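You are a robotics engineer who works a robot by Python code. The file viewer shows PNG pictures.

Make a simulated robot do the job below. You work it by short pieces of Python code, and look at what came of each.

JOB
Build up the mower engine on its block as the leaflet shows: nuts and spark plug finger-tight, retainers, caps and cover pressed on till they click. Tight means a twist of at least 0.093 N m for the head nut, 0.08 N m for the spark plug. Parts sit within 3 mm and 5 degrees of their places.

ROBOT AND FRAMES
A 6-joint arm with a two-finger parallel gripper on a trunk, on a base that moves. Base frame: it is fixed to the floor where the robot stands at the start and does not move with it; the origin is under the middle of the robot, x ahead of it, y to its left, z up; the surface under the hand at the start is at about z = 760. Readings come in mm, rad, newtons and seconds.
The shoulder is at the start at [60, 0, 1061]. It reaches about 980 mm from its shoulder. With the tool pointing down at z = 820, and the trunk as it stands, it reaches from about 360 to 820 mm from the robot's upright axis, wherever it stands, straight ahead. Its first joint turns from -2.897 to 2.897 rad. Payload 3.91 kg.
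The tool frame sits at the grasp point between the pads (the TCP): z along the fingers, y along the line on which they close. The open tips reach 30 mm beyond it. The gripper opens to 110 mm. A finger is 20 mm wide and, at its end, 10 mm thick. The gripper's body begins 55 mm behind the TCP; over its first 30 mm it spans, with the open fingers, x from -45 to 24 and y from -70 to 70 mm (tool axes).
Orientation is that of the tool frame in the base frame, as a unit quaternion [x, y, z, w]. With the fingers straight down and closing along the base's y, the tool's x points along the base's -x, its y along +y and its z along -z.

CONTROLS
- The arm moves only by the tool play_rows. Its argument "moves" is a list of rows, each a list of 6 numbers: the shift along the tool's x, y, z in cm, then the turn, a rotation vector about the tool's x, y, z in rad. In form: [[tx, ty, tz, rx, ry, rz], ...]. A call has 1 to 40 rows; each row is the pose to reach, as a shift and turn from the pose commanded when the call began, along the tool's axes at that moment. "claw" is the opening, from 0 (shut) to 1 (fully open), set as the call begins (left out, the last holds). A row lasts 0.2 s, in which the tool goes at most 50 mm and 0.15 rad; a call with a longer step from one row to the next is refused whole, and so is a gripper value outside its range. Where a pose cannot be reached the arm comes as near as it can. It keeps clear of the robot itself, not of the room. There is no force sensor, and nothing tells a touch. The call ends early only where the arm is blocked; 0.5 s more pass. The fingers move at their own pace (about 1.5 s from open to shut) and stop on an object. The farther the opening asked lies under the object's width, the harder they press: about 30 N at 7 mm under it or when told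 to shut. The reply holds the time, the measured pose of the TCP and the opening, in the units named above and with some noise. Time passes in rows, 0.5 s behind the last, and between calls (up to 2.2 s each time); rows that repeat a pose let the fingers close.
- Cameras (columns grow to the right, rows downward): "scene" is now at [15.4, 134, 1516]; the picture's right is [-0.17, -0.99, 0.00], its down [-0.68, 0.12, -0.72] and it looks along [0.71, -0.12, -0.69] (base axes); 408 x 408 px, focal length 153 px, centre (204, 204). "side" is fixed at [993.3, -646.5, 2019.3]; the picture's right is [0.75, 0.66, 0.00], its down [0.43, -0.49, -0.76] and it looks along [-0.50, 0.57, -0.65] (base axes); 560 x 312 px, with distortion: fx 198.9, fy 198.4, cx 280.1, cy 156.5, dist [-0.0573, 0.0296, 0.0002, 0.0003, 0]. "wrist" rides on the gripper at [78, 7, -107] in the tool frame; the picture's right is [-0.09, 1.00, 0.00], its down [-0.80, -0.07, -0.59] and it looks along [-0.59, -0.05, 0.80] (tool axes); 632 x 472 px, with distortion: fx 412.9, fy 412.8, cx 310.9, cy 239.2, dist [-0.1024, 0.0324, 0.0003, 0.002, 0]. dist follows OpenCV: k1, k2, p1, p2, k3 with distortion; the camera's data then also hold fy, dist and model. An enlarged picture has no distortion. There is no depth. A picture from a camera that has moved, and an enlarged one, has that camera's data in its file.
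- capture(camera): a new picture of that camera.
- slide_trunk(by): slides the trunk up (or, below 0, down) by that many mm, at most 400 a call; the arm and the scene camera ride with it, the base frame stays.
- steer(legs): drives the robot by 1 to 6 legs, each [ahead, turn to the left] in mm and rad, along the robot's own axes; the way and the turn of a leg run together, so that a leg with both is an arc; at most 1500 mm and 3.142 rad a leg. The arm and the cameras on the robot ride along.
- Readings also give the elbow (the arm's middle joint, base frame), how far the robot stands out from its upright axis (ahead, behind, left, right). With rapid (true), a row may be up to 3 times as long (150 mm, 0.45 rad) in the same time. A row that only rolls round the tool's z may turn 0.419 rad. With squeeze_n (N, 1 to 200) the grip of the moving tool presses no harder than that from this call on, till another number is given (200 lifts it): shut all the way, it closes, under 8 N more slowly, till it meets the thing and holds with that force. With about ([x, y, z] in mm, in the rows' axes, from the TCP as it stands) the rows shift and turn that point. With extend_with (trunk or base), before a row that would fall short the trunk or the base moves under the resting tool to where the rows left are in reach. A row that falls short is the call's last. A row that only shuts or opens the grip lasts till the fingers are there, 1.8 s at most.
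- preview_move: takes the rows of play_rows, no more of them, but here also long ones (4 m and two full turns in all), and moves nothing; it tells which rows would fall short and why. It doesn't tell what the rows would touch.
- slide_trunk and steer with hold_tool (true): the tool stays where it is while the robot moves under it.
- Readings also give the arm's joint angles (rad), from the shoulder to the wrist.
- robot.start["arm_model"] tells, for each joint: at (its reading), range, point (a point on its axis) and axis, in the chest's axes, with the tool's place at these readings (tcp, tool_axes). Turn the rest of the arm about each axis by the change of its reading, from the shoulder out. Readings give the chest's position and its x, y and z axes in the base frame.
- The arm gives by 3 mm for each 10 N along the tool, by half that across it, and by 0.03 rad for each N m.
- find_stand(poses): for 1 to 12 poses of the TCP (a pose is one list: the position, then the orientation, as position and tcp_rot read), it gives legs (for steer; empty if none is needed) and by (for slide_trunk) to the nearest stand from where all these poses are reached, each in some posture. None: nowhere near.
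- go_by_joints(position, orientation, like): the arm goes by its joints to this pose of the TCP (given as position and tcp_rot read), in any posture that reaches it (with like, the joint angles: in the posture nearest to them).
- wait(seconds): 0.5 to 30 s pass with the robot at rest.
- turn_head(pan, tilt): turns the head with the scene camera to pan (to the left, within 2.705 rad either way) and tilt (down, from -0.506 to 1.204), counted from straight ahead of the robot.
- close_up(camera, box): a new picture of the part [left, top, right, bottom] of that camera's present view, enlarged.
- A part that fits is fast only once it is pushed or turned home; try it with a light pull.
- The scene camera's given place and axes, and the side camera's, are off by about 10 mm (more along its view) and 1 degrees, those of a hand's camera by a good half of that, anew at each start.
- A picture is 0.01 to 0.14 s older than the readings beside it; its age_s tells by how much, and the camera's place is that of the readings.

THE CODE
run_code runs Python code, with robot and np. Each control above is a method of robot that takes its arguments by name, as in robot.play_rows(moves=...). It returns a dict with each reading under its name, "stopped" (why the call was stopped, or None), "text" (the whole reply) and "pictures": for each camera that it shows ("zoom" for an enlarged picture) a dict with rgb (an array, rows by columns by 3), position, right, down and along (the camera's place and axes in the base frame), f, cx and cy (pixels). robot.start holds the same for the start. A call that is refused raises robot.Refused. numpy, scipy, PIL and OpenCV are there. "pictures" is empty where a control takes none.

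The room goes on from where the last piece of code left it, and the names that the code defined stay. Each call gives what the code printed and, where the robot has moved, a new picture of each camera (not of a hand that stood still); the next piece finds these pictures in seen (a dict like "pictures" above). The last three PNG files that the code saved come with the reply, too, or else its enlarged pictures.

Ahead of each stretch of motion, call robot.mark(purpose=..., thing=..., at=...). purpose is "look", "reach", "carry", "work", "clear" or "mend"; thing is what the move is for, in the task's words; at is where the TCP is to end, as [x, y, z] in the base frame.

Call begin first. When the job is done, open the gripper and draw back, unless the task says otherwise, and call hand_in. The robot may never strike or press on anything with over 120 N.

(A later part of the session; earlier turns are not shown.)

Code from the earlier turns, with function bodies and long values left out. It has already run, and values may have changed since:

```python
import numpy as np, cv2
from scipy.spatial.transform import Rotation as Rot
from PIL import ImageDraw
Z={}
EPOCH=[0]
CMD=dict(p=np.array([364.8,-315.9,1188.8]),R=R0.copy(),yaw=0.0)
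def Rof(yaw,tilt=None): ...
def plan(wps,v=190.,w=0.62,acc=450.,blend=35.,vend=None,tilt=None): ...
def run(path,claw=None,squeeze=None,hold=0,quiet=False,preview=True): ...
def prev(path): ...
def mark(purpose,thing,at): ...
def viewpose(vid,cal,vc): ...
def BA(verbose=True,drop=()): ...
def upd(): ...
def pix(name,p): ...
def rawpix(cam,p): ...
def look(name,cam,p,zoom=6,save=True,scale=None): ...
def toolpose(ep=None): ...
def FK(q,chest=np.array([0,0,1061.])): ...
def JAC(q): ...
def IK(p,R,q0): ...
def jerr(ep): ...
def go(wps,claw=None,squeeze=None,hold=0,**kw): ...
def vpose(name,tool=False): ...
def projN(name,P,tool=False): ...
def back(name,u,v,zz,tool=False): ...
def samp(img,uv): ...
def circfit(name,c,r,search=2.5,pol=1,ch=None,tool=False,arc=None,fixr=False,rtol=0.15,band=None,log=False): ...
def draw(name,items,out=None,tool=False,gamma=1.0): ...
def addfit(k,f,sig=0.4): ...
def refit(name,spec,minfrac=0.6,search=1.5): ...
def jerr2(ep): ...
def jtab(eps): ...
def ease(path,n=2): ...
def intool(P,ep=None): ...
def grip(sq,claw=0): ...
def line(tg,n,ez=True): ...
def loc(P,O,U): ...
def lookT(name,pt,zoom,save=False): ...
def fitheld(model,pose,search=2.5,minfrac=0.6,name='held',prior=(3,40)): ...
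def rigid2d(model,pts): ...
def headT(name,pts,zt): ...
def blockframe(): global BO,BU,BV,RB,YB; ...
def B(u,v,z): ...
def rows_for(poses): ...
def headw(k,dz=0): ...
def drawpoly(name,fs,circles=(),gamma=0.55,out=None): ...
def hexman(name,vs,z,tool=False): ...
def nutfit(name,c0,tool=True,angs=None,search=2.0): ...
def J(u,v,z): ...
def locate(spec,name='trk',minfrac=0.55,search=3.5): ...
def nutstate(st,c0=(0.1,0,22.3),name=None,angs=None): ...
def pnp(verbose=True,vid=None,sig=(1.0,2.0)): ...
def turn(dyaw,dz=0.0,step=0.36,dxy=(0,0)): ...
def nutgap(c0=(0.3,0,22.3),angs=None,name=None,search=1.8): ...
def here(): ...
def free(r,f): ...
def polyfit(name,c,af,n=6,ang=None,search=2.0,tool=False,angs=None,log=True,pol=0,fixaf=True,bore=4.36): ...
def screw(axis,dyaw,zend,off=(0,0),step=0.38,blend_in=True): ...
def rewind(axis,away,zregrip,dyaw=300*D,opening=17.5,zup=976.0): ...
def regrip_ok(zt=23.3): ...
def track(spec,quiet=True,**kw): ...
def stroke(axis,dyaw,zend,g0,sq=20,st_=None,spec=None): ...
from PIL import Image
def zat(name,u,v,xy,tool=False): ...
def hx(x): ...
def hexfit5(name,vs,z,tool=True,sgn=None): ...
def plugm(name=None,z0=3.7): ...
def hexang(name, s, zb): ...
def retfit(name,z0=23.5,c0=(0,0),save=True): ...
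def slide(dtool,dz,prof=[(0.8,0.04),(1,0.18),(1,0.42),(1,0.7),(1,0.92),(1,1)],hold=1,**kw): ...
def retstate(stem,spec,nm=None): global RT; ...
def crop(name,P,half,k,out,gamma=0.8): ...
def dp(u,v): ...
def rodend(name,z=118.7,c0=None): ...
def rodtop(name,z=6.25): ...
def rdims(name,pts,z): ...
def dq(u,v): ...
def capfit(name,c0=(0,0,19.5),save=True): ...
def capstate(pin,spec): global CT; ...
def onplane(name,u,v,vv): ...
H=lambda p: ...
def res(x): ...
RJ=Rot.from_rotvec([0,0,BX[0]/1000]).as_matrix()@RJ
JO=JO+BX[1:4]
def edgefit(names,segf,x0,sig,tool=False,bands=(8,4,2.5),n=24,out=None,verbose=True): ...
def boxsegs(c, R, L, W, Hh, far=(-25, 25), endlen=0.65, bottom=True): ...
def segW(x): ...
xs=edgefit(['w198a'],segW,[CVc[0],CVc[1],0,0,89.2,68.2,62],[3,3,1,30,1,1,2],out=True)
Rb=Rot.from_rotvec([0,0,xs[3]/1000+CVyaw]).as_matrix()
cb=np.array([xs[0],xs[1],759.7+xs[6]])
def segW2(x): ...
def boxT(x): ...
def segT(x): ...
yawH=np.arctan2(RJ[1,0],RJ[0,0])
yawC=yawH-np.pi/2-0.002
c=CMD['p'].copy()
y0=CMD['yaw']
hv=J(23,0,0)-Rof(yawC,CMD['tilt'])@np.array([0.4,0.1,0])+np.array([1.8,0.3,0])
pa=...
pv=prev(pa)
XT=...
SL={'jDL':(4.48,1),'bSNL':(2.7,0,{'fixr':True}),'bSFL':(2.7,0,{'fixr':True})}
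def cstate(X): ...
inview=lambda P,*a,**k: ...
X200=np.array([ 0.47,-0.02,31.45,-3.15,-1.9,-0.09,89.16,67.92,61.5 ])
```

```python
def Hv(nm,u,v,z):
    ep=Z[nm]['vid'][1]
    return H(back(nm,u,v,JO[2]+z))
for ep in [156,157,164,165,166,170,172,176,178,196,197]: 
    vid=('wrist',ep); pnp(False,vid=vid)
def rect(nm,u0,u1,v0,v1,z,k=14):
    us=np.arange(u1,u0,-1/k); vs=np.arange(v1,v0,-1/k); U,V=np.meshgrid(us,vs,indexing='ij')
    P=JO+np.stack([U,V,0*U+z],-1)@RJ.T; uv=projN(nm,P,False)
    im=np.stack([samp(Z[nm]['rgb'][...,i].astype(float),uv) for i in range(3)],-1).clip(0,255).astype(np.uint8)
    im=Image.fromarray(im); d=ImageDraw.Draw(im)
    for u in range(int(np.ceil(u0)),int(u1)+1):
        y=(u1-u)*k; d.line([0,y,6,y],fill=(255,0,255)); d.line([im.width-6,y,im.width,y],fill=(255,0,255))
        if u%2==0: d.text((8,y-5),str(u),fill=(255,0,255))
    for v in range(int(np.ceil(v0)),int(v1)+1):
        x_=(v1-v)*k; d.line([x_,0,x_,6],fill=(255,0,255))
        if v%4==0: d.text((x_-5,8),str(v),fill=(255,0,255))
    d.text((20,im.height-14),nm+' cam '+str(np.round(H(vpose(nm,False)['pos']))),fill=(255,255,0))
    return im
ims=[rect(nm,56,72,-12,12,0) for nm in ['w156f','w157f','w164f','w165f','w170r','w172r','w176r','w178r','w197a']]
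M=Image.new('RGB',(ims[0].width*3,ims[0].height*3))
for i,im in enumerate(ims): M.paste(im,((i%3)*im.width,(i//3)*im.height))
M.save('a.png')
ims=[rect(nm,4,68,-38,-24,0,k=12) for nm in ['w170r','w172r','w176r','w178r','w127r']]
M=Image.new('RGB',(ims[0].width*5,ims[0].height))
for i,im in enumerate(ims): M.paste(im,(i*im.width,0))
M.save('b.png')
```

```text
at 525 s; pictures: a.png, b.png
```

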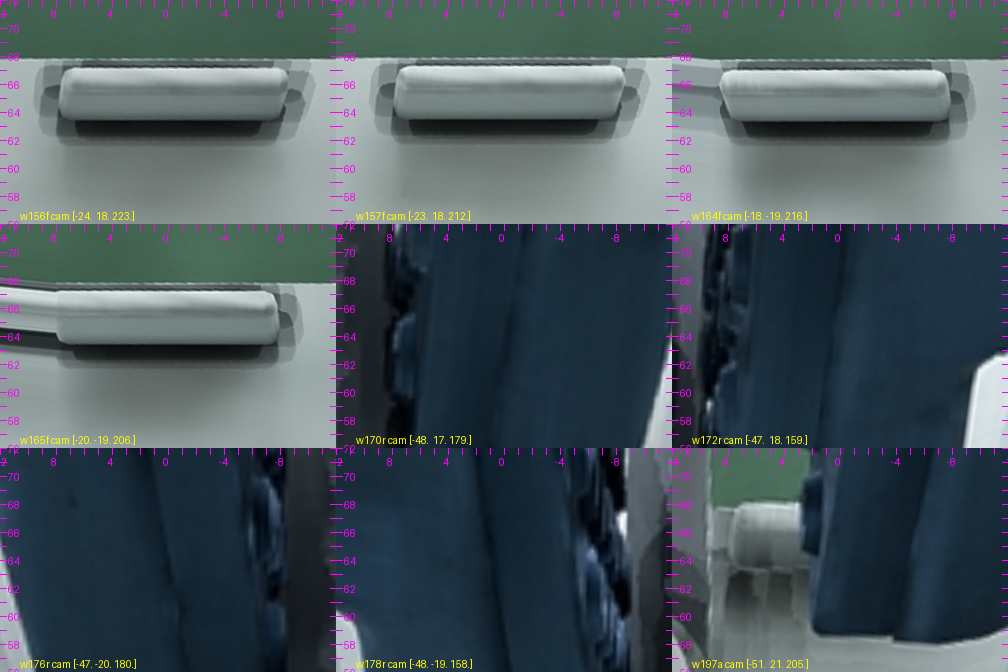

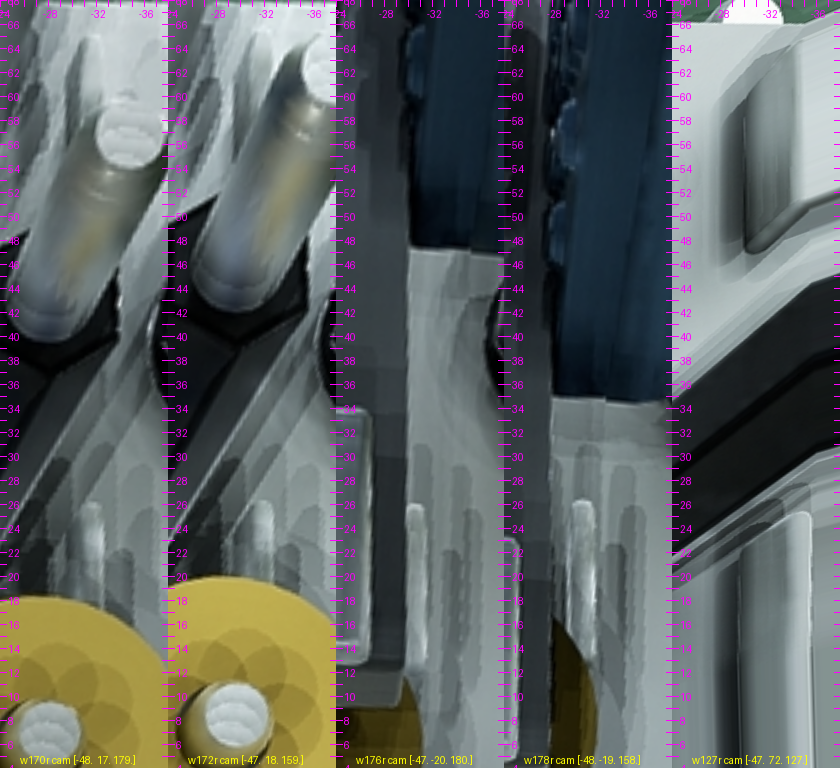

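```python
def rectB(nm,c,Rr,a0,a1,b0,b1,z=0,k=10,tool=False):
    A,B=np.meshgrid(np.arange(a0,a1+1e-6,1/k),np.arange(b1,b0-1e-6,-1/k))
    P=c+np.stack([A,B,0*A+z],-1)@Rr.T; uv=projN(nm,P,tool)
    return np.stack([samp(Z[nm]['rgb'][...,i].astype(float),uv) for i in range(3)],-1)
im=rectB('w198a',cb,Rb,-48,48,-37,37)
Image.fromarray(im.clip(0,255).astype(np.uint8)).save('a.png')
g=np.clip(im[...,1]-90,0,None); hh,ww=g.shape
A,B=np.meshgrid(np.arange(-48,48+1e-6,.1),np.arange(37,-37-1e-6,-.1))
cs=[]
for sg in(-1,1):
    m=(g>40)&(A*sg>20)&(A*sg<40)&(abs(B)<22); cs.append((A[m].mean(),B[m].mean())); print(cs[-1],A[m].min(),A[m].max(),B[m].min(),B[m].max())
print('letter centre',np.mean(cs,0),'near wall at',xs[5]/2)
# scene view: near end face and the far top edge
def segS(x):
    Rr=RJ@Rot.from_rotvec(np.array(x[3:6])/1000).as_matrix(); c=J(*x[:3]); f=lambda a,b,z: c+Rr@np.array([a,b,z]); l,w,h=x[6]/2,x[7]/2,x[8]
    return [(f(-l,w-1,0),f(-l,-w+1,0)),(f(-l,-w,2),f(-l,-w,h-2)),(f(-l,w,2),f(-l,w,h-2)),(f(-l+2,-w,h),f(l-25,-w,h)),(f(-l+2,w,h),f(l-2,w,h)),(f(l,w-2,h),f(l,10,h)),(f(-l,w-2,h),f(-l,-w+2,h)),(f(-l+2,w,0),f(l-2,w,0))]
track({'jDL':(4.48,1),'jDR':(4.48,1)},cam='scene',quiet=False,name=None,minfrac=0.4)
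xsn=edgefit(['s201'],segS,[23.7,-1.4,66,0,0,3,89.2,67.9,61.6],[3,3,1,5,5,5,1,2,1],bands=(5,3,2),out=True); print(xsn)
```

```text
(np.float64(-29.764133689839312), np.float64(0.5660909090903905)) -35.79999999999983 -23.99999999999966 -17.500000000000774 16.899999999999714
(np.float64(29.76273154256272), np.float64(-1.0341865006074322)) 24.100000000001017 35.70000000000118 -17.500000000000774 16.999999999999716
letter centre [-0.   -0.23] near wall at 33.7871386364918
   jDL d [-0.38  0.55] r 4.26 frac 1.00 rms 0.044 g 119 
   jDR d [-0.37  0.64] r 4.25 frac 1.00 rms 0.054 g 142 
1/0:24 0.1±0.3 1/1:24 -0.1±0.1 1/2:24 -0.0±0.3 1/3:24 0.1±0.2 1/4:21 -0.0±0.8 1/5:24 0.0±0.2 1/6:22 0.1±0.6 1/7:23 -0.0±0.4
[23.48 -0.54 65.93  0.27  9.08  5.14 89.14 67.65 61.5 ]
at 525 s; pictures: a.png, s201.png
```

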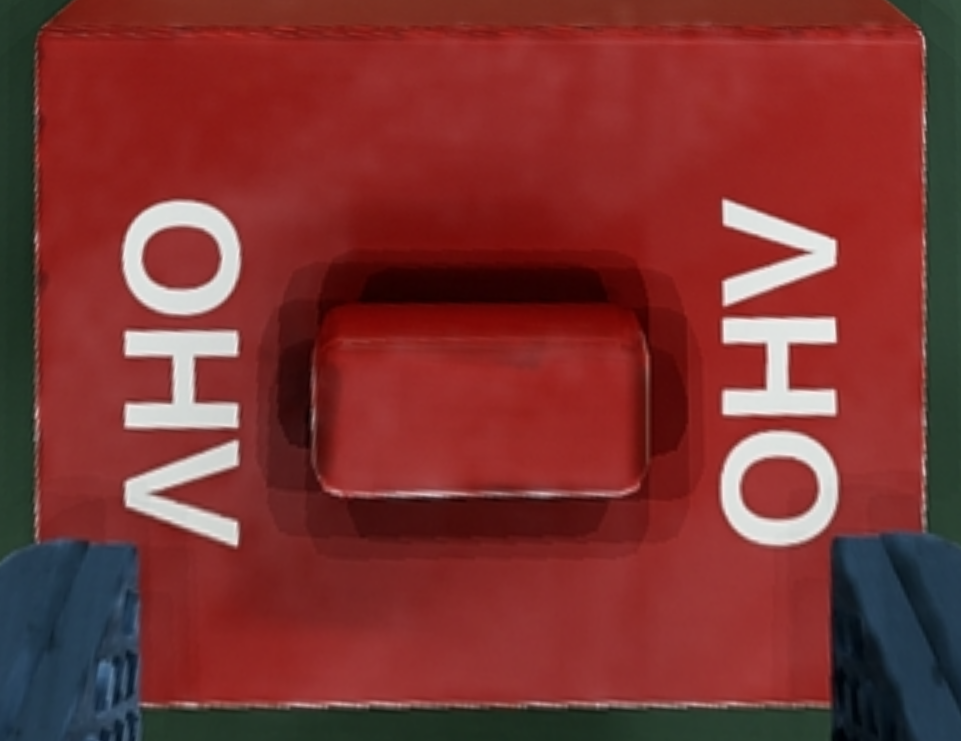

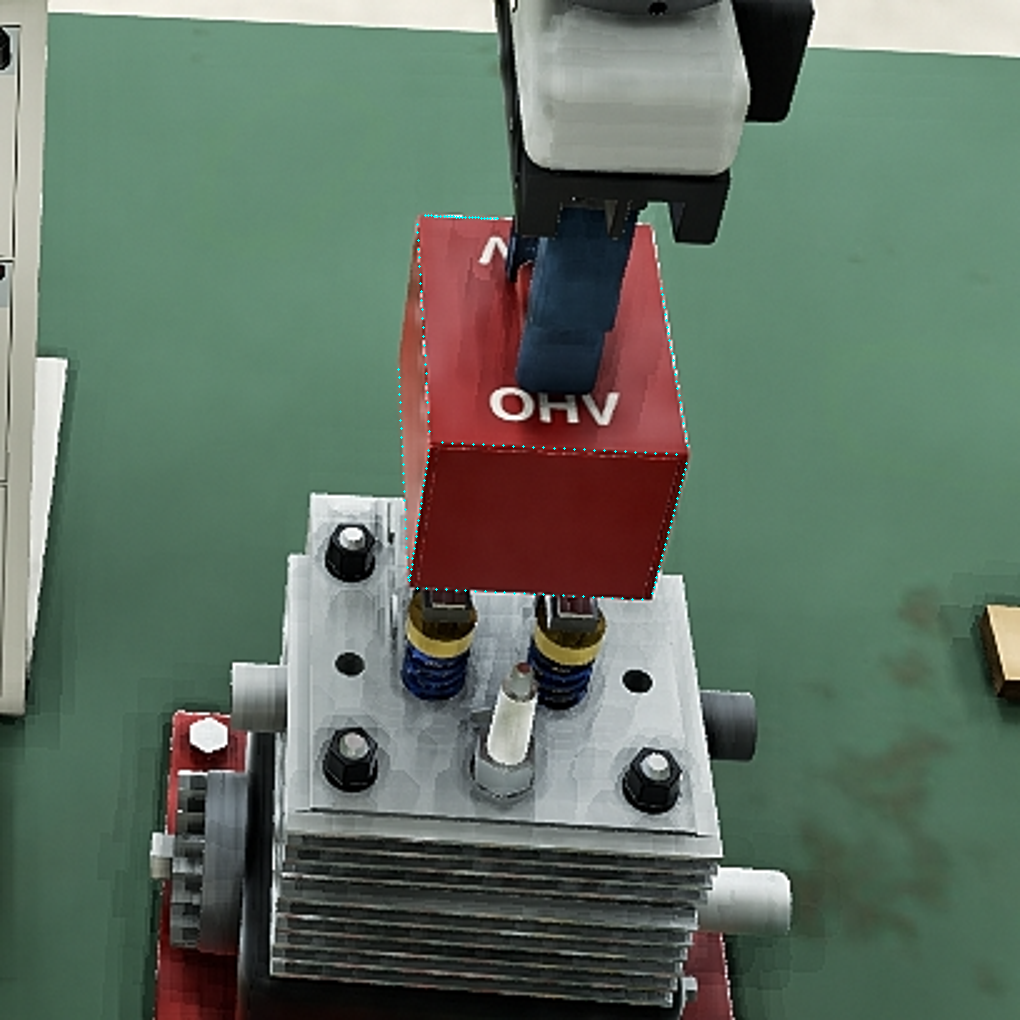

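```python
XM=(XT+X200)/2; XM[7]=67.75; XM[0]+=0.09
q,rv=cstate(XM)
d=RJ@np.array([-q[0]+0.05,-q[1],0])*0.9
c=CMD['p'].copy(); yn=CMD['yaw']-0.0033
tg=c+d+[0,0,-(q[2]-9.0)]
pa=[(c+d*0.8+[0,0,-1.5],yn,CMD['tilt']),(c+d+[0,0,-6],yn,CMD['tilt'])]+[(c+d+(tg-c-d)*f,yn,CMD['tilt']) for f in [0.24,0.42,0.60,0.76,0.88,0.96,0.995,1]]
mark('carry','cover',tg)
run(pa,hold=1)
def cmeas(show_=True):
    global XT
    toolpose(); upd(); ep=EPOCH[0]
    track(SL,quiet=False,minfrac=0.45,search=2.5,name='trk'); pnp()
    lookT(f'w{ep}a',np.array([10,0,40.]),1.45)
    XT=edgefit([f'w{ep}a'],segT,XM,[1,1,1,8,8,20,.05,.05,.1],tool=True,out=True); print(XT)
    cstate(XT); return cstate(XM)
q,rv=cmeas()
look('s202','scene',J(23,0,30),6)
```

```text
cover bottom centre (u-23,v,z) [ 0.68 -1.27 66.17] rot mrad [ 0.39 -0.11  3.55] true-cmd [-1.2  -1.86  0.38]
ep 202 t 527.1 stopped None cmd [ 431.18  -56.36 1028.16] yaw -104.6 | read-cmd [-0.58  0.76 -1.26] rot mrad [ 1.94  4.03 -1.5 ] w 31.4
     cam-derived [-1.74 -1.29 -1.01] [ 1.69  2.78 -0.14] q [0.15 0.1  0.   2.21 0.   0.83 1.67] chest [   0.6    0.9 1059.4]
   jDL d [-0.32  0.07] r 4.40 frac 0.52 rms 0.040 g 50 
   bSNL d [-0.31  0.07] r 2.70 frac 0.92 rms 0.031 g 45 
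   bSFL d [-0.36  0.13] r 2.70 frac 0.90 rms 0.028 g 51 
pnp {'jDL': 0.2, 'bSNL': 0.1, 'bSFL': 0.2}
   true-cmd [-1.44 -1.37 -0.89] rot [ 1.68  2.52 -0.44]
a/0:23 -0.1±0.1 a/1:24 0.0±0.2 a/2:24 -0.1±0.1 a/3:23 -0.2±0.6 a/4:24 0.1±0.5 a/5:24 0.1±0.2
[ 0.36  0.04 31.95 -1.49  2.83  0.82 89.18 67.67 61.49]
cover bottom centre (u-23,v,z) [-0.19  0.42  7.61] rot mrad [ 3.83  1.36 -6.57] true-cmd [-1.44 -1.37 -0.89]
cover bottom centre (u-23,v,z) [-0.1   0.32  7.74] rot mrad [ 0.7  -1.52 -5.16] true-cmd [-1.44 -1.37 -0.89]
at 527 s; pictures: scene, wrist, side, trk.png, w202a.png, s202.png
```

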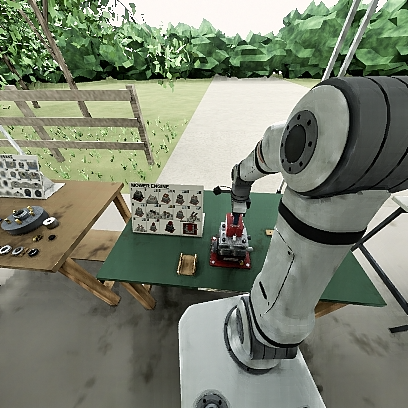

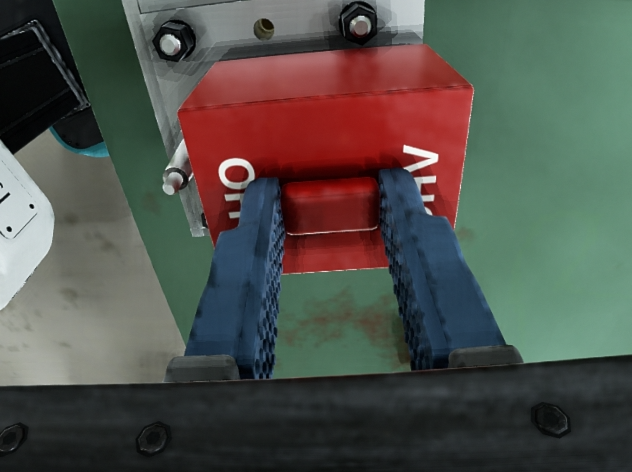

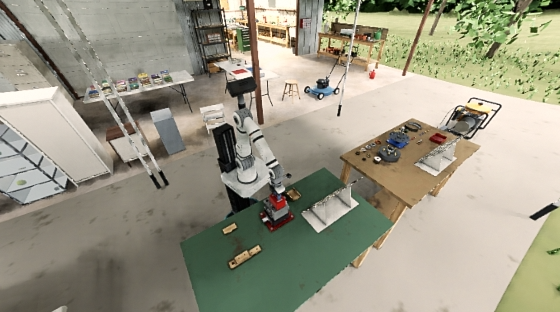

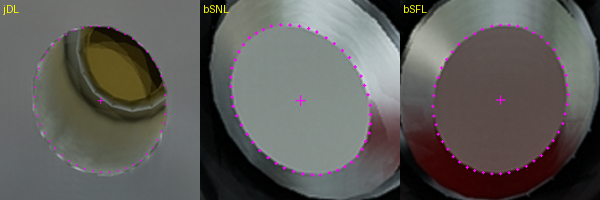

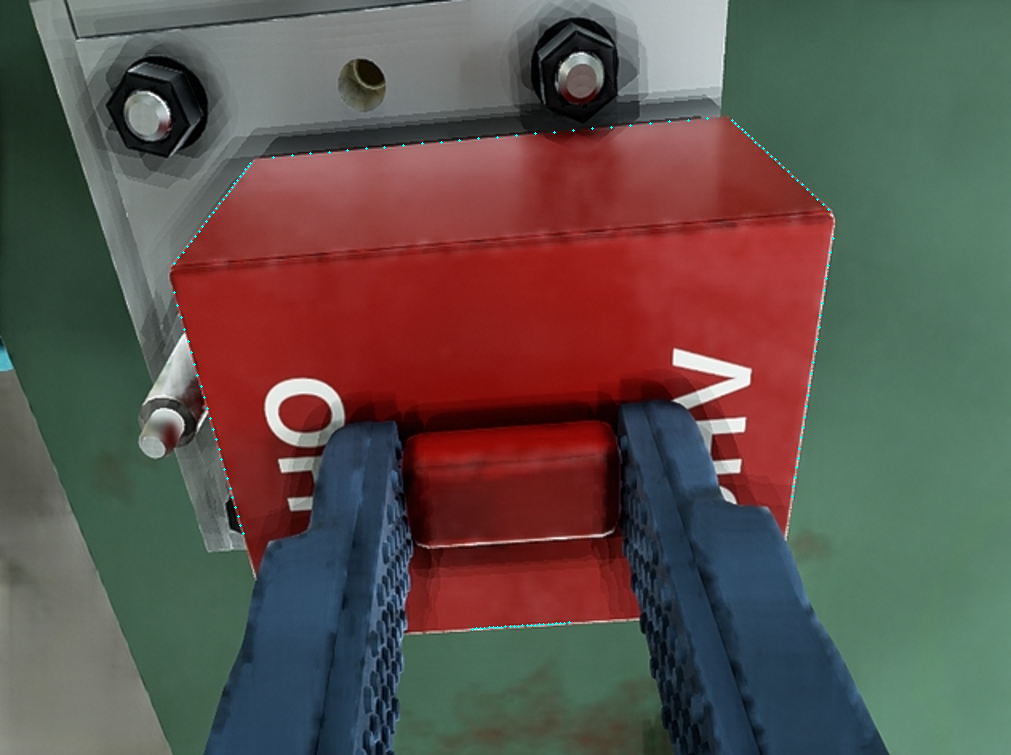

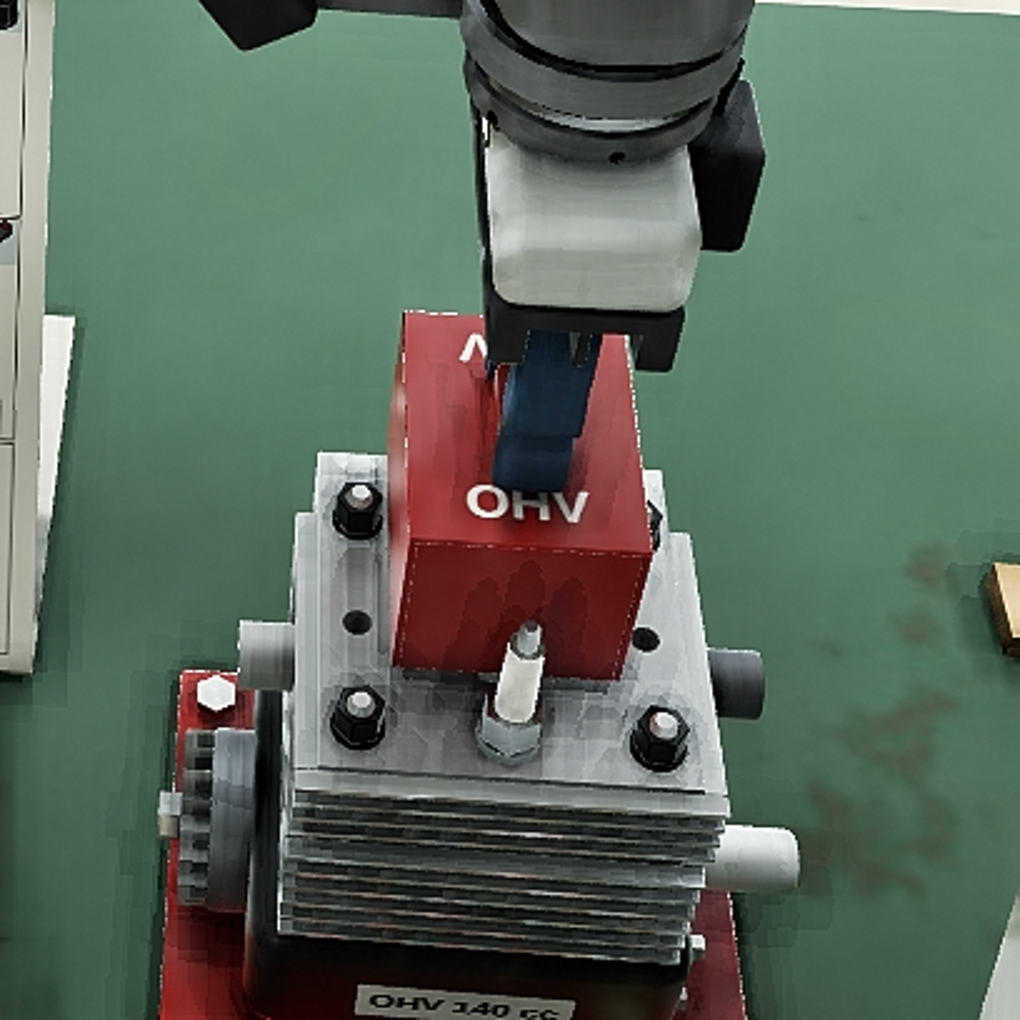

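```python
d=RJ@np.array([0.2,-0.33,0]); c=CMD['p'].copy(); yn=CMD['yaw']+0.007
pa=[(c+d*a+[0,0,-7.2*b],yn,CMD['tilt']) for a,b in [(0.9,0.05),(1,0.2),(1,0.45),(1,0.7),(1,0.92),(1,1)]]
mark('carry','cover',pa[-1][0])
run(pa,hold=1)
q,rv=cmeas()
```

```text
ep 203 t 528.6 stopped None cmd [ 431.29  -56.72 1020.96] yaw -104.2 | read-cmd [ 0.91 -1.08  3.94] rot mrad [2.28 6.84 4.3 ] w 31.4
     cam-derived [ 1.31 -0.79  3.77] [-0.93  6.    3.87] q [ 0.15  0.11  0.    2.21 -0.    0.83  1.67] chest [   0.2    0.7 1059.4]
   jDL d [1.42 0.88] r 4.33 frac 0.58 rms 0.050 g 36 
   bSNL d [1.39 0.83] r 2.70 frac 0.93 rms 0.034 g 48 
   bSFL d [1.25 0.89] r 2.70 frac 0.90 rms 0.032 g 61 
pnp {'jDL': 0.6, 'bSNL': 0.3, 'bSFL': 0.2}
   true-cmd [ 0.1  -1.56  4.1 ] rot [-1.6   6.96  3.66]
a/0:24 -0.1±0.1 a/1:24 0.0±0.2 a/2:24 -0.1±0.2 a/3:24 -0.1±0.5 a/4:24 0.1±0.4 a/5:24 0.1±0.2
[ 0.35  0.05 31.88  2.41  2.46 -0.12 89.18 67.68 61.48]
cover bottom centre (u-23,v,z) [ 0.98 -0.15  5.47] rot mrad [-0.81  8.77  5.47] true-cmd [ 0.1  -1.56  4.1 ]
cover bottom centre (u-23,v,z) [ 1.3  -0.21  5.52] rot mrad [-3.53  1.97  5.95] true-cmd [ 0.1  -1.56  4.1 ]
at 529 s; pictures: scene, wrist, side, trk.png, w203a.png
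```

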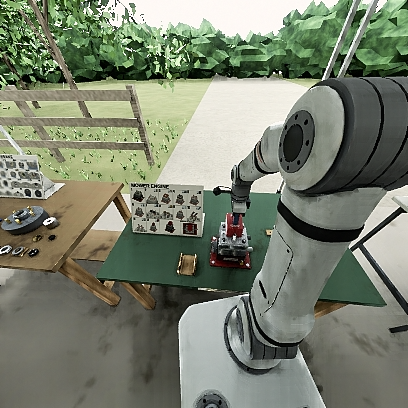

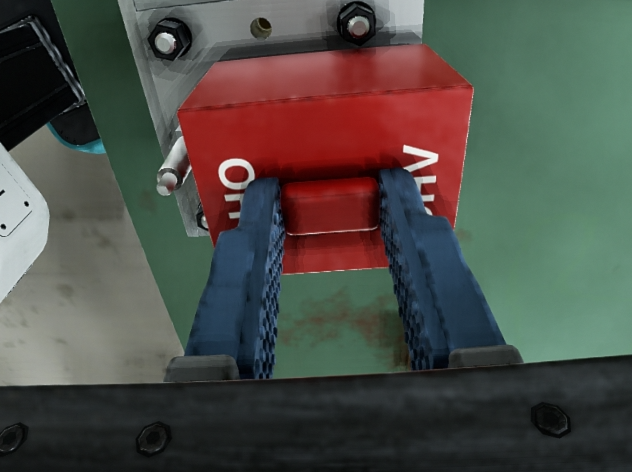

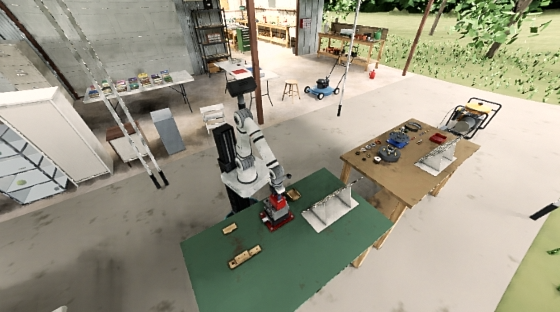

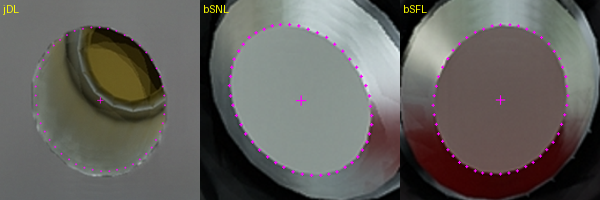

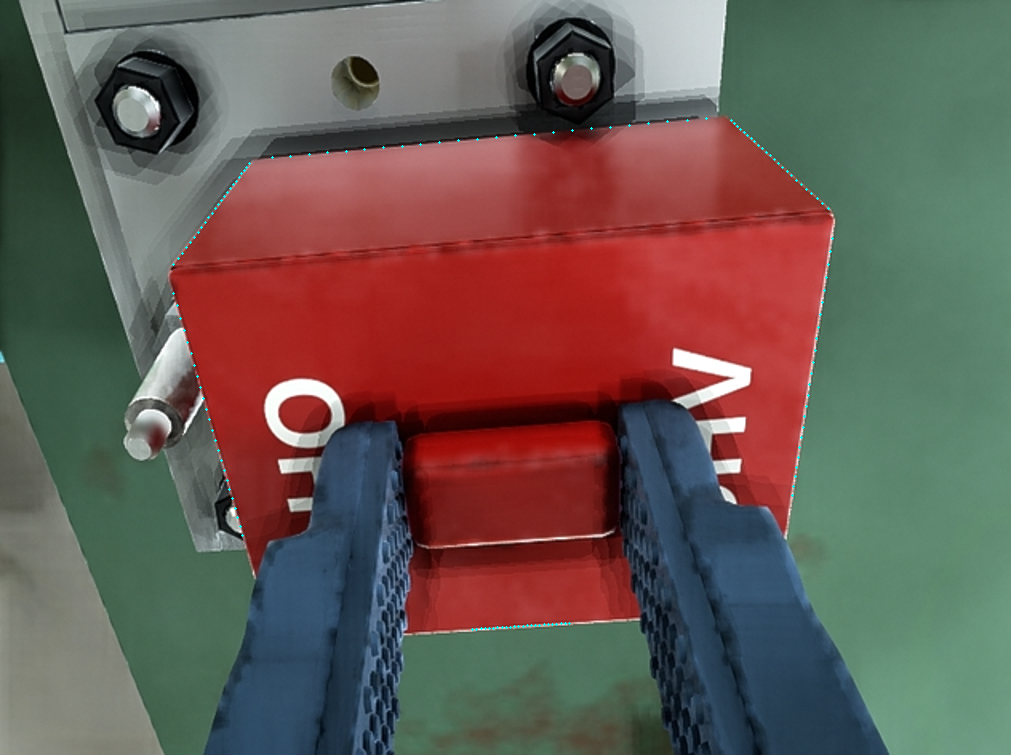

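```python
d=RJ@np.array([-0.7,0.1,0]); c=CMD['p'].copy(); yn=CMD['yaw']-0.003
pa=[(c+d*a+[0,0,b],yn,CMD['tilt']) for a,b in [(0.0,2.5),(0.4,4.8),(1,5.4),(1,5.0),(1,4.4)]]
mark('mend','cover',pa[-1][0])
run(pa,hold=1)
q,rv=cmeas()
```

```text
ep 204 t 529.9 stopped None cmd [ 430.64  -56.45 1025.36] yaw -104.4 | read-cmd [-1.34  1.35  0.14] rot mrad [-3.16 -2.45 -2.7 ] w 31.4
     cam-derived [-3.39 -1.51 -0.03] [-2.54 -2.24 -1.8 ] q [ 0.15  0.1   0.    2.22 -0.    0.82  1.68] chest [   0.5    0.9 1059.3]
   jDL d [-1.05 -0.8 ] r 4.41 frac 0.58 rms 0.048 g 40 
   bSNL d [-1.06 -0.81] r 2.70 frac 0.87 rms 0.028 g 51 
   bSFL d [-1.05 -0.75] r 2.70 frac 0.88 rms 0.026 g 61 
pnp {'jDL': 0.1, 'bSNL': 0.1, 'bSFL': 0.2}
   true-cmd [-2.42 -0.77 -0.05] rot [-2.03 -2.94 -2.13]
a/0:24 -0.1±0.2 a/1:24 0.0±0.2 a/2:24 -0.0±0.2 a/3:24 0.0±0.6 a/4:24 0.1±0.4 a/5:24 0.0±0.3
[ 0.33  0.04 31.9   2.08  2.53 -0.24 89.18 67.72 61.47]
cover bottom centre (u-23,v,z) [-1.44  0.27  5.71] rot mrad [ 1.3  -1.27 -3.19] true-cmd [-2.42 -0.77 -0.05]
cover bottom centre (u-23,v,z) [-1.13  0.22  5.77] rot mrad [-1.53 -7.72 -2.84] true-cmd [-2.42 -0.77 -0.05]
at 530 s; pictures: scene, wrist, side, trk.png, w204a.png
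```

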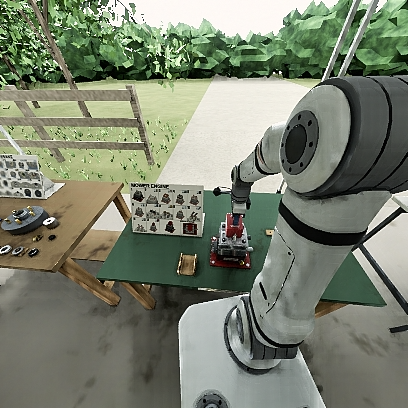

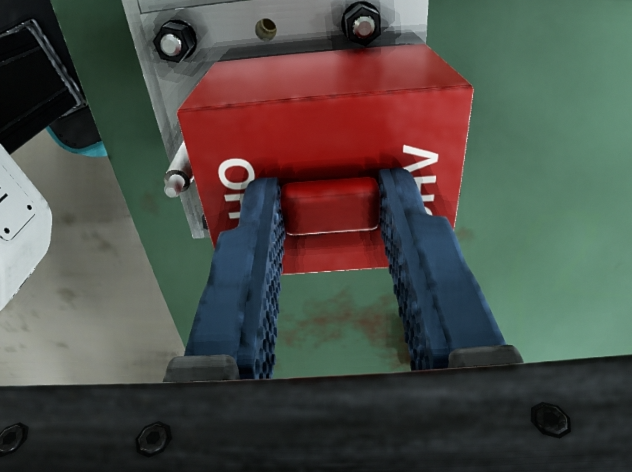

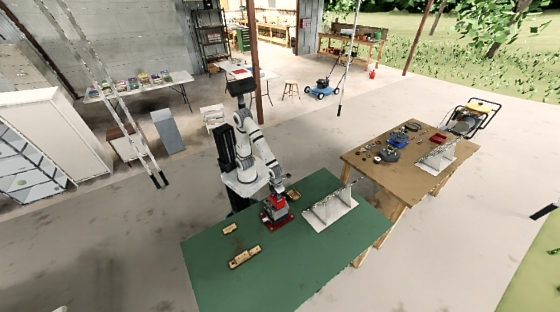

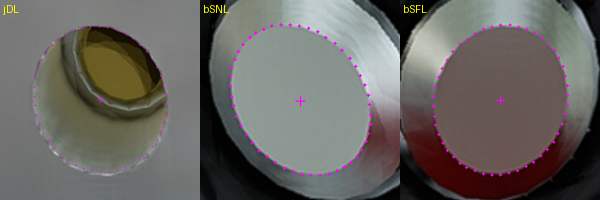

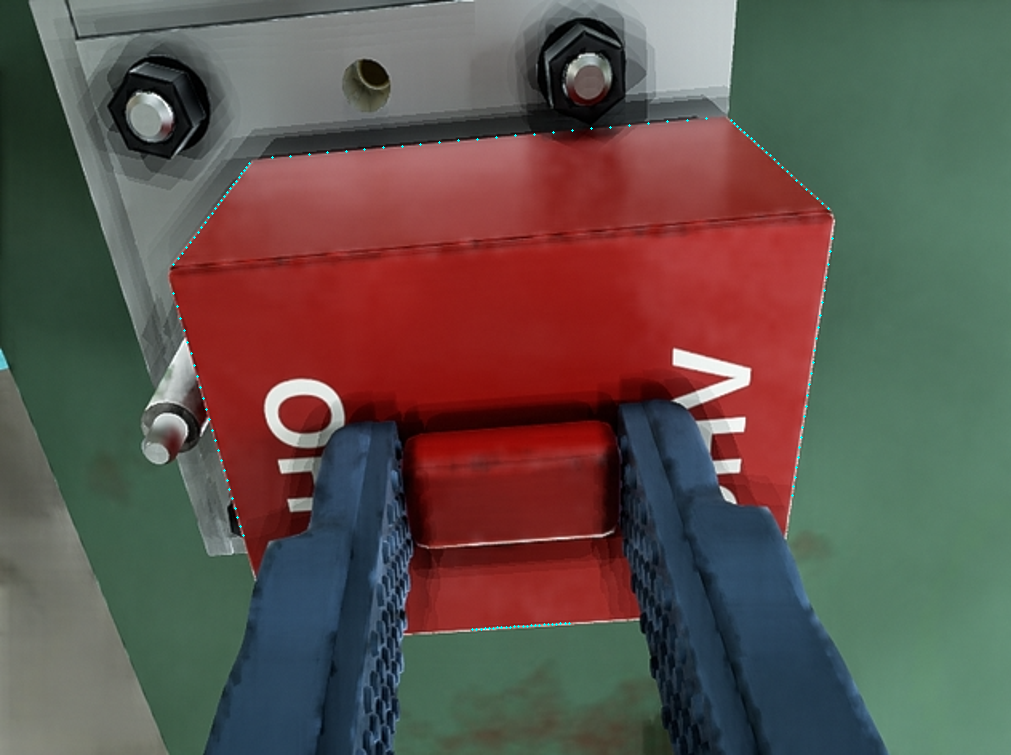

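```python
d=RJ@np.array([1.25,-0.2,0]); c=CMD['p'].copy(); yn=CMD['yaw']+0.0015
pa=[(c+d*a+[0,0,b],yn,CMD['tilt']) for a,b in [(0.2,-0.6),(0.45,-1.0),(0.7,-1.2),(0.9,-1.4),(1,-1.6)]]
mark('mend','cover',pa[-1][0])
run(pa,hold=1)
q,rv=cmeas()
```

```text
ep 205 t 531.2 stopped None cmd [ 431.8   -56.96 1023.76] yaw -104.3 | read-cmd [ 0.5   0.76 -1.56] rot mrad [-4.03  1.93 -1.39] w 31.4
     cam-derived [-3.08 -0.94 -1.1 ] [-2.09  3.98 -4.08] q [ 0.15  0.11  0.    2.22 -0.    0.82  1.67] chest [   0.3    0.9 1059.4]
   jDL d [-1.77  0.22] r 4.36 frac 0.60 rms 0.055 g 39 
   bSNL d [-1.82  0.24] r 2.70 frac 0.96 rms 0.027 g 49 
   bSFL d [-1.82  0.16] r 2.70 frac 0.89 rms 0.027 g 61 
pnp {'jDL': 0.3, 'bSNL': 0.2, 'bSFL': 0.4}
   true-cmd [-1.33 -1.12 -1.14] rot [-2.29  3.17 -3.33]
a/0:24 -0.2±0.2 a/1:24 0.0±0.2 a/2:24 -0.1±0.2 a/3:24 -0.1±0.6 a/4:24 0.0±0.4 a/5:24 0.0±0.2
[ 0.26  0.02 32.05  2.45  2.23 -0.04 89.34 67.74 61.48]
cover bottom centre (u-23,v,z) [ 0.38 -0.25  2.86] rot mrad [-0.76  4.95 -3.09] true-cmd [-1.33 -1.12 -1.14]
cover bottom centre (u-23,v,z) [ 0.72 -0.22  3.09] rot mrad [-3.29 -1.87 -2.54] true-cmd [-1.33 -1.12 -1.14]
at 531 s; pictures: scene, wrist, side, trk.png, w205a.png
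```

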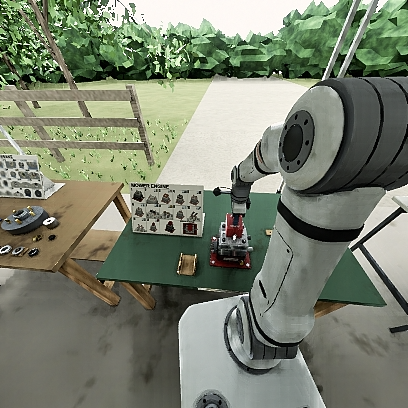

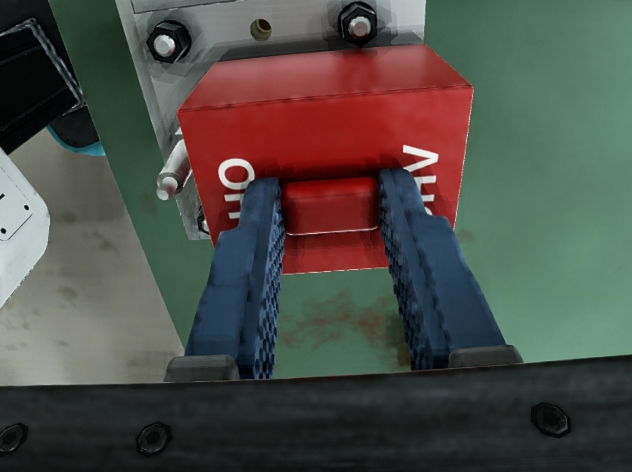

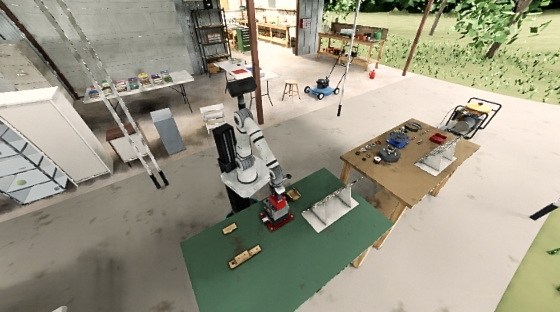

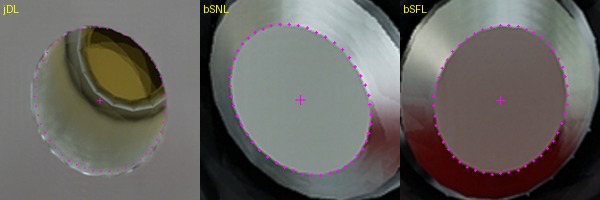

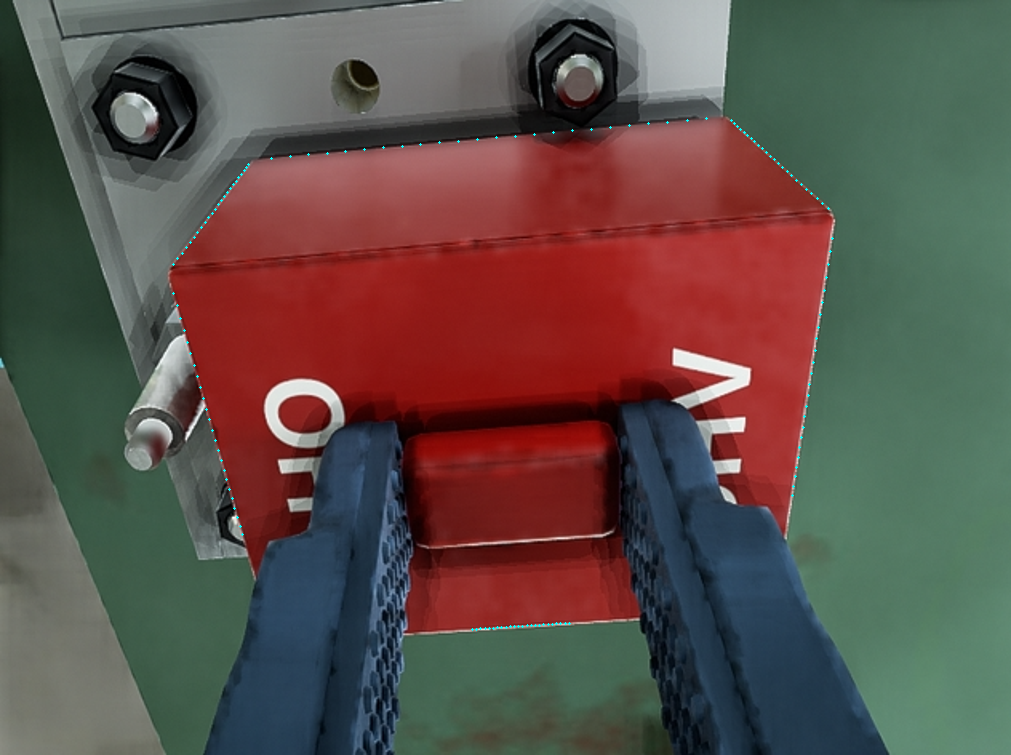

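```python
d=RJ@np.array([-0.45,0.2,0]); c=CMD['p'].copy(); yn=CMD['yaw']+0.002
pa=[(c+d*a+[0,0,b],yn,CMD['tilt']) for a,b in [(0.6,-1.5),(1,-4.0),(1,-7.0),(1,-9.4),(1,-10.5)]]
mark('work','cover',[pa[-1][0][0],pa[-1][0][1],1019.7])
run(pa,hold=2)
q,rv=cmeas()
```

```text
ep 206 t 532.7 stopped None cmd [ 431.41  -56.65 1013.26] yaw -104.2 | read-cmd [-1.21  0.05  6.94] rot mrad [-2.81  0.35 -6.2 ] w 31.4
     cam-derived [-3.11 -2.27  5.23] [-1.17  0.1  -5.15] q [ 0.15  0.12  0.    2.22 -0.    0.81  1.67] chest [  -1.2   -0.5 1060.1]
   jDL d [-1.07 -0.6 ] r 4.30 frac 0.62 rms 0.054 g 39 
   bSNL d [-0.93 -0.66] r 2.70 frac 0.87 rms 0.046 g 48 
   bSFL d [-1.39 -0.55] r 2.70 frac 0.90 rms 0.042 g 59 
pnp {'jDL': 0.6, 'bSNL': 0.2, 'bSFL': 0.6}
   true-cmd [-1.86 -1.57  6.13] rot [-0.89 -0.31 -5.  ]
a/0:24 -0.2±0.7 a/1:24 -0.1±0.2 a/2:24 -0.0±0.1 a/3:24 -0.1±0.5 a/4:24 0.1±0.5 a/5:24 0.1±0.2
[ 0.35  0.03 31.86  1.44  6.55 -0.01 89.17 67.72 60.15]
cover bottom centre (u-23,v,z) [-0.13 -0.06  1.14] rot mrad [ 5.76  0.91 -2.79] true-cmd [-1.86 -1.57  6.13]
cover bottom centre (u-23,v,z) [ 0.14 -0.37 -0.15] rot mrad [-1.08 -4.9  -2.22] true-cmd [-1.86 -1.57  6.13]
at 533 s; pictures: scene, wrist, side, trk.png, w206a.png
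```

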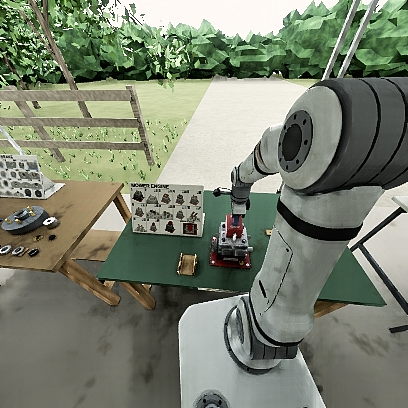

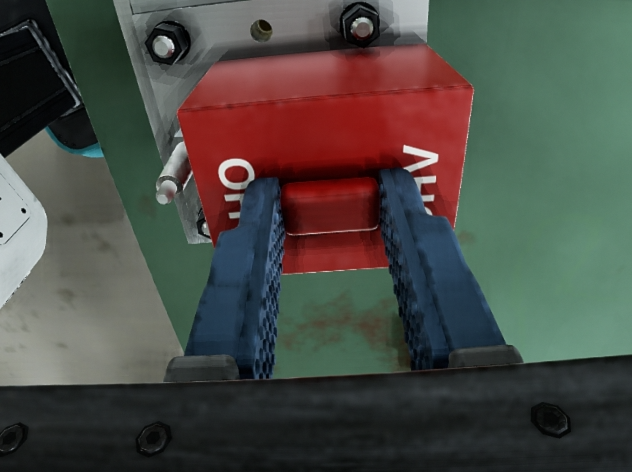

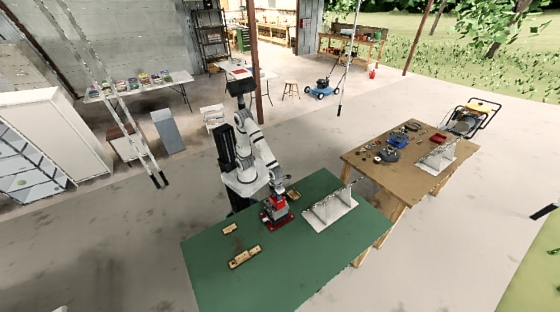

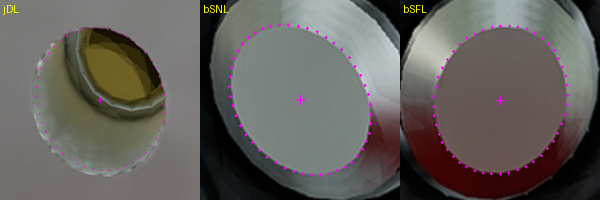

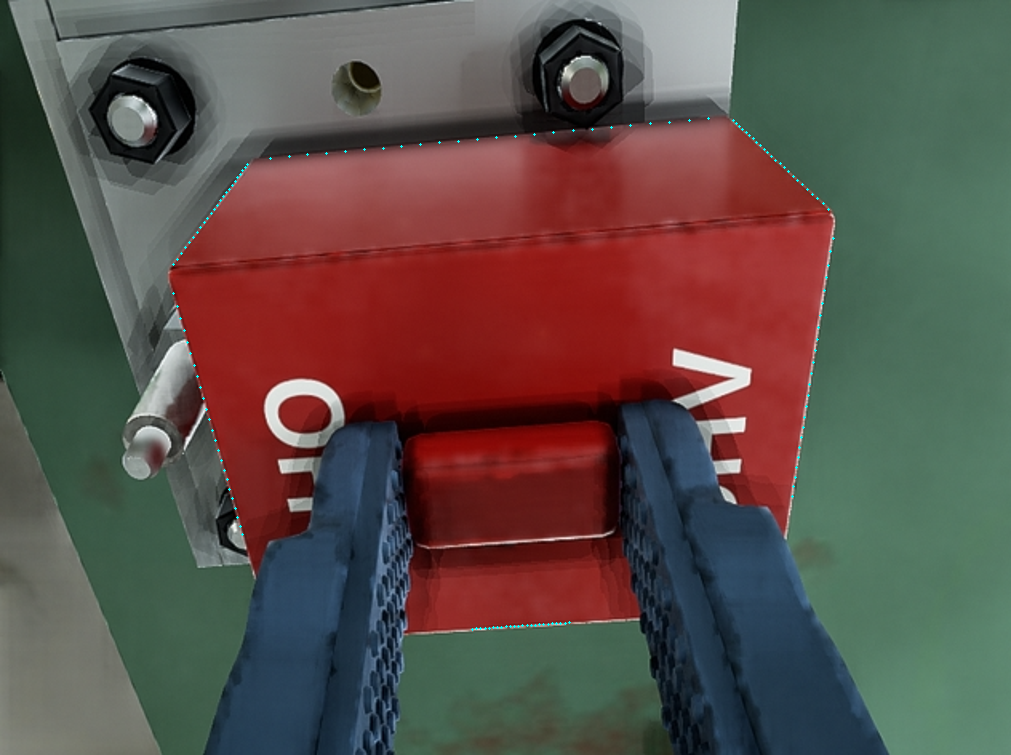

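```python
c=CMD['p'].copy(); yn=CMD['yaw']
dz=1022.7-c[2]
pa=[(c+[0,0,dz*b],yn,CMD['tilt']) for b in [0.3,0.62,0.85,0.96,1]]
mark('work','cover',[c[0],c[1],1019.6])
run(pa,hold=1)
q,rv=cmeas()
print('TCP z',toolpose()[0][2],toolpose(206)[0][2])
```

```text
ep 207 t 534.0 stopped None cmd [ 431.41  -56.65 1022.7 ] yaw -104.2 | read-cmd [-1.21  0.05 -2.5 ] rot mrad [-2.81  0.35 -6.2 ] w 31.4
     cam-derived [-3.13 -2.27 -4.2 ] [-1.2   0.29 -5.14] q [ 0.15  0.11  0.    2.23 -0.    0.81  1.67] chest [  -1.1   -0.4 1059.8]
   jDL d [-1.15 -0.65] r 4.36 frac 0.58 rms 0.049 g 43 
   bSNL d [-0.96 -0.66] r 2.70 frac 0.86 rms 0.046 g 53 
   bSFL d [-1.42 -0.56] r 2.70 frac 0.90 rms 0.043 g 58 
pnp {'jDL': 0.3, 'bSNL': 0.1, 'bSFL': 0.5}
   true-cmd [-1.84 -1.57 -3.32] rot [-0.73 -0.23 -4.97]
a/0:24 -0.1±0.7 a/1:24 -0.1±0.2 a/2:24 -0.0±0.1 a/3:24 -0.1±0.6 a/4:24 0.1±0.5 a/5:24 0.1±0.2
[ 0.35  0.02 31.87  1.23  6.28 -0.38 89.17 67.73 60.19]
cover bottom centre (u-23,v,z) [-0.11 -0.06  1.09] rot mrad [ 5.63  0.82 -2.39] true-cmd [-1.84 -1.57 -3.32]
cover bottom centre (u-23,v,z) [ 0.15 -0.35 -0.15] rot mrad [-0.94 -4.78 -2.19] true-cmd [-1.84 -1.57 -3.32]
TCP z 1019.3840781196856 1019.3873722601855
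at 534 s; pictures: scene, wrist, side, trk.png, w207a.png
```

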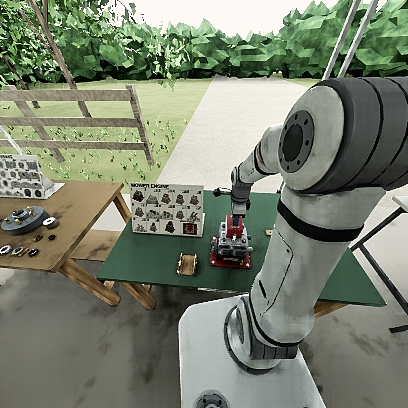

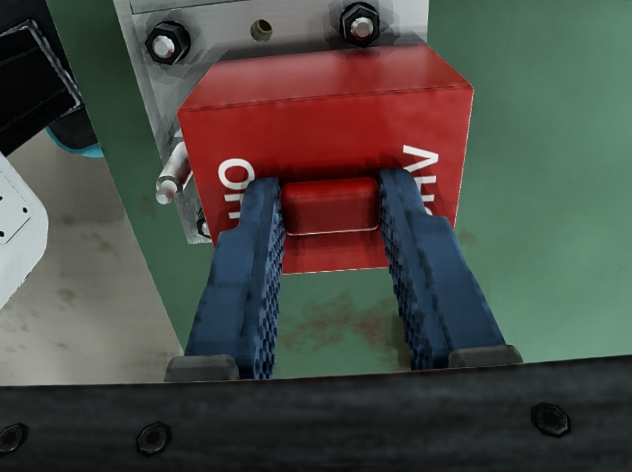

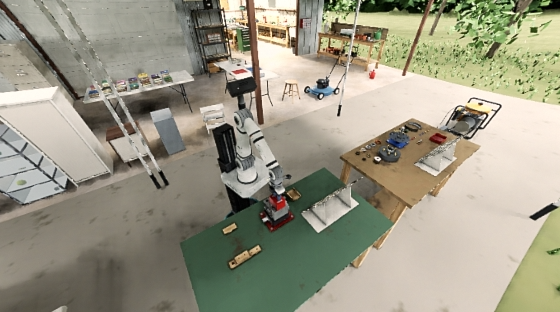

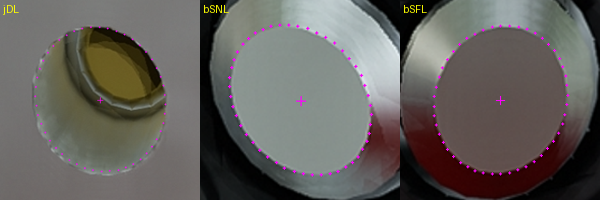

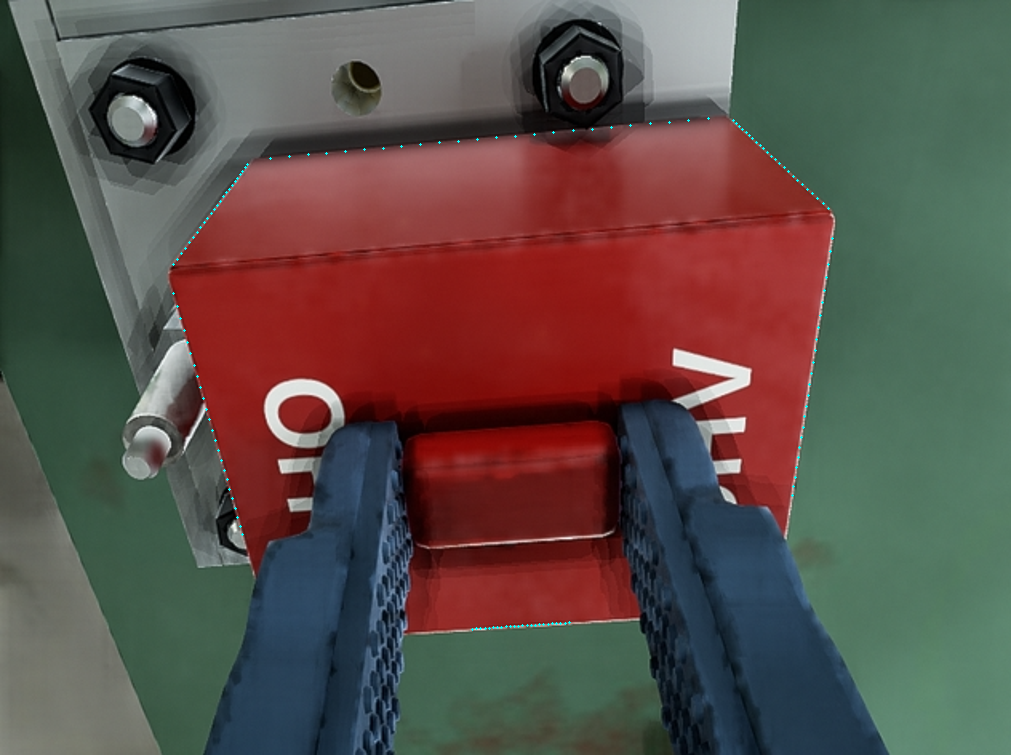

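```python
c=CMD['p'].copy(); yn=CMD['yaw']; tl=CMD['tilt']
pre=[(np.r_[c[:2],z],yn,tl) for z in [1020.8,1020.4,1020.4]]
save=CMD['p'].copy(); CMD['p']=np.r_[c[:2],1020.4]
end=np.r_[c[:2]+np.array([0,25]),1140.]
pa=ease(plan([(np.r_[c[:2],1075.],yn),(end,yn)],v=150,acc=300,blend=25),2)
CMD['p']=save; pa=pre+pa
assert 'every row' in prev(pa)
mark('clear','cover',end)
run(pa,claw=80)
toolpose(); upd()
look('s208','scene',J(10,0,0),5)
look('d208','side',J(10,0,0),6)
look('w208','wrist',J(10,0,30),1.6)
```

```text
ep 208 t 536.7 stopped None cmd [ 431.41  -31.65 1140.  ] yaw -104.2 | read-cmd [ 0.59 -0.85 -1.3 ] rot mrad [-3.16 -2.46 -3.39] w 79.8
     cam-derived [-1.66 -2.25 -1.49] [-1.42  0.14 -3.07] q [ 0.09 -0.04  0.    2.04 -0.    1.15  1.74] chest [  -1.3   -0.1 1060. ]
at 537 s; pictures: scene, wrist, side, s208.png, d208.png, w208.png
```

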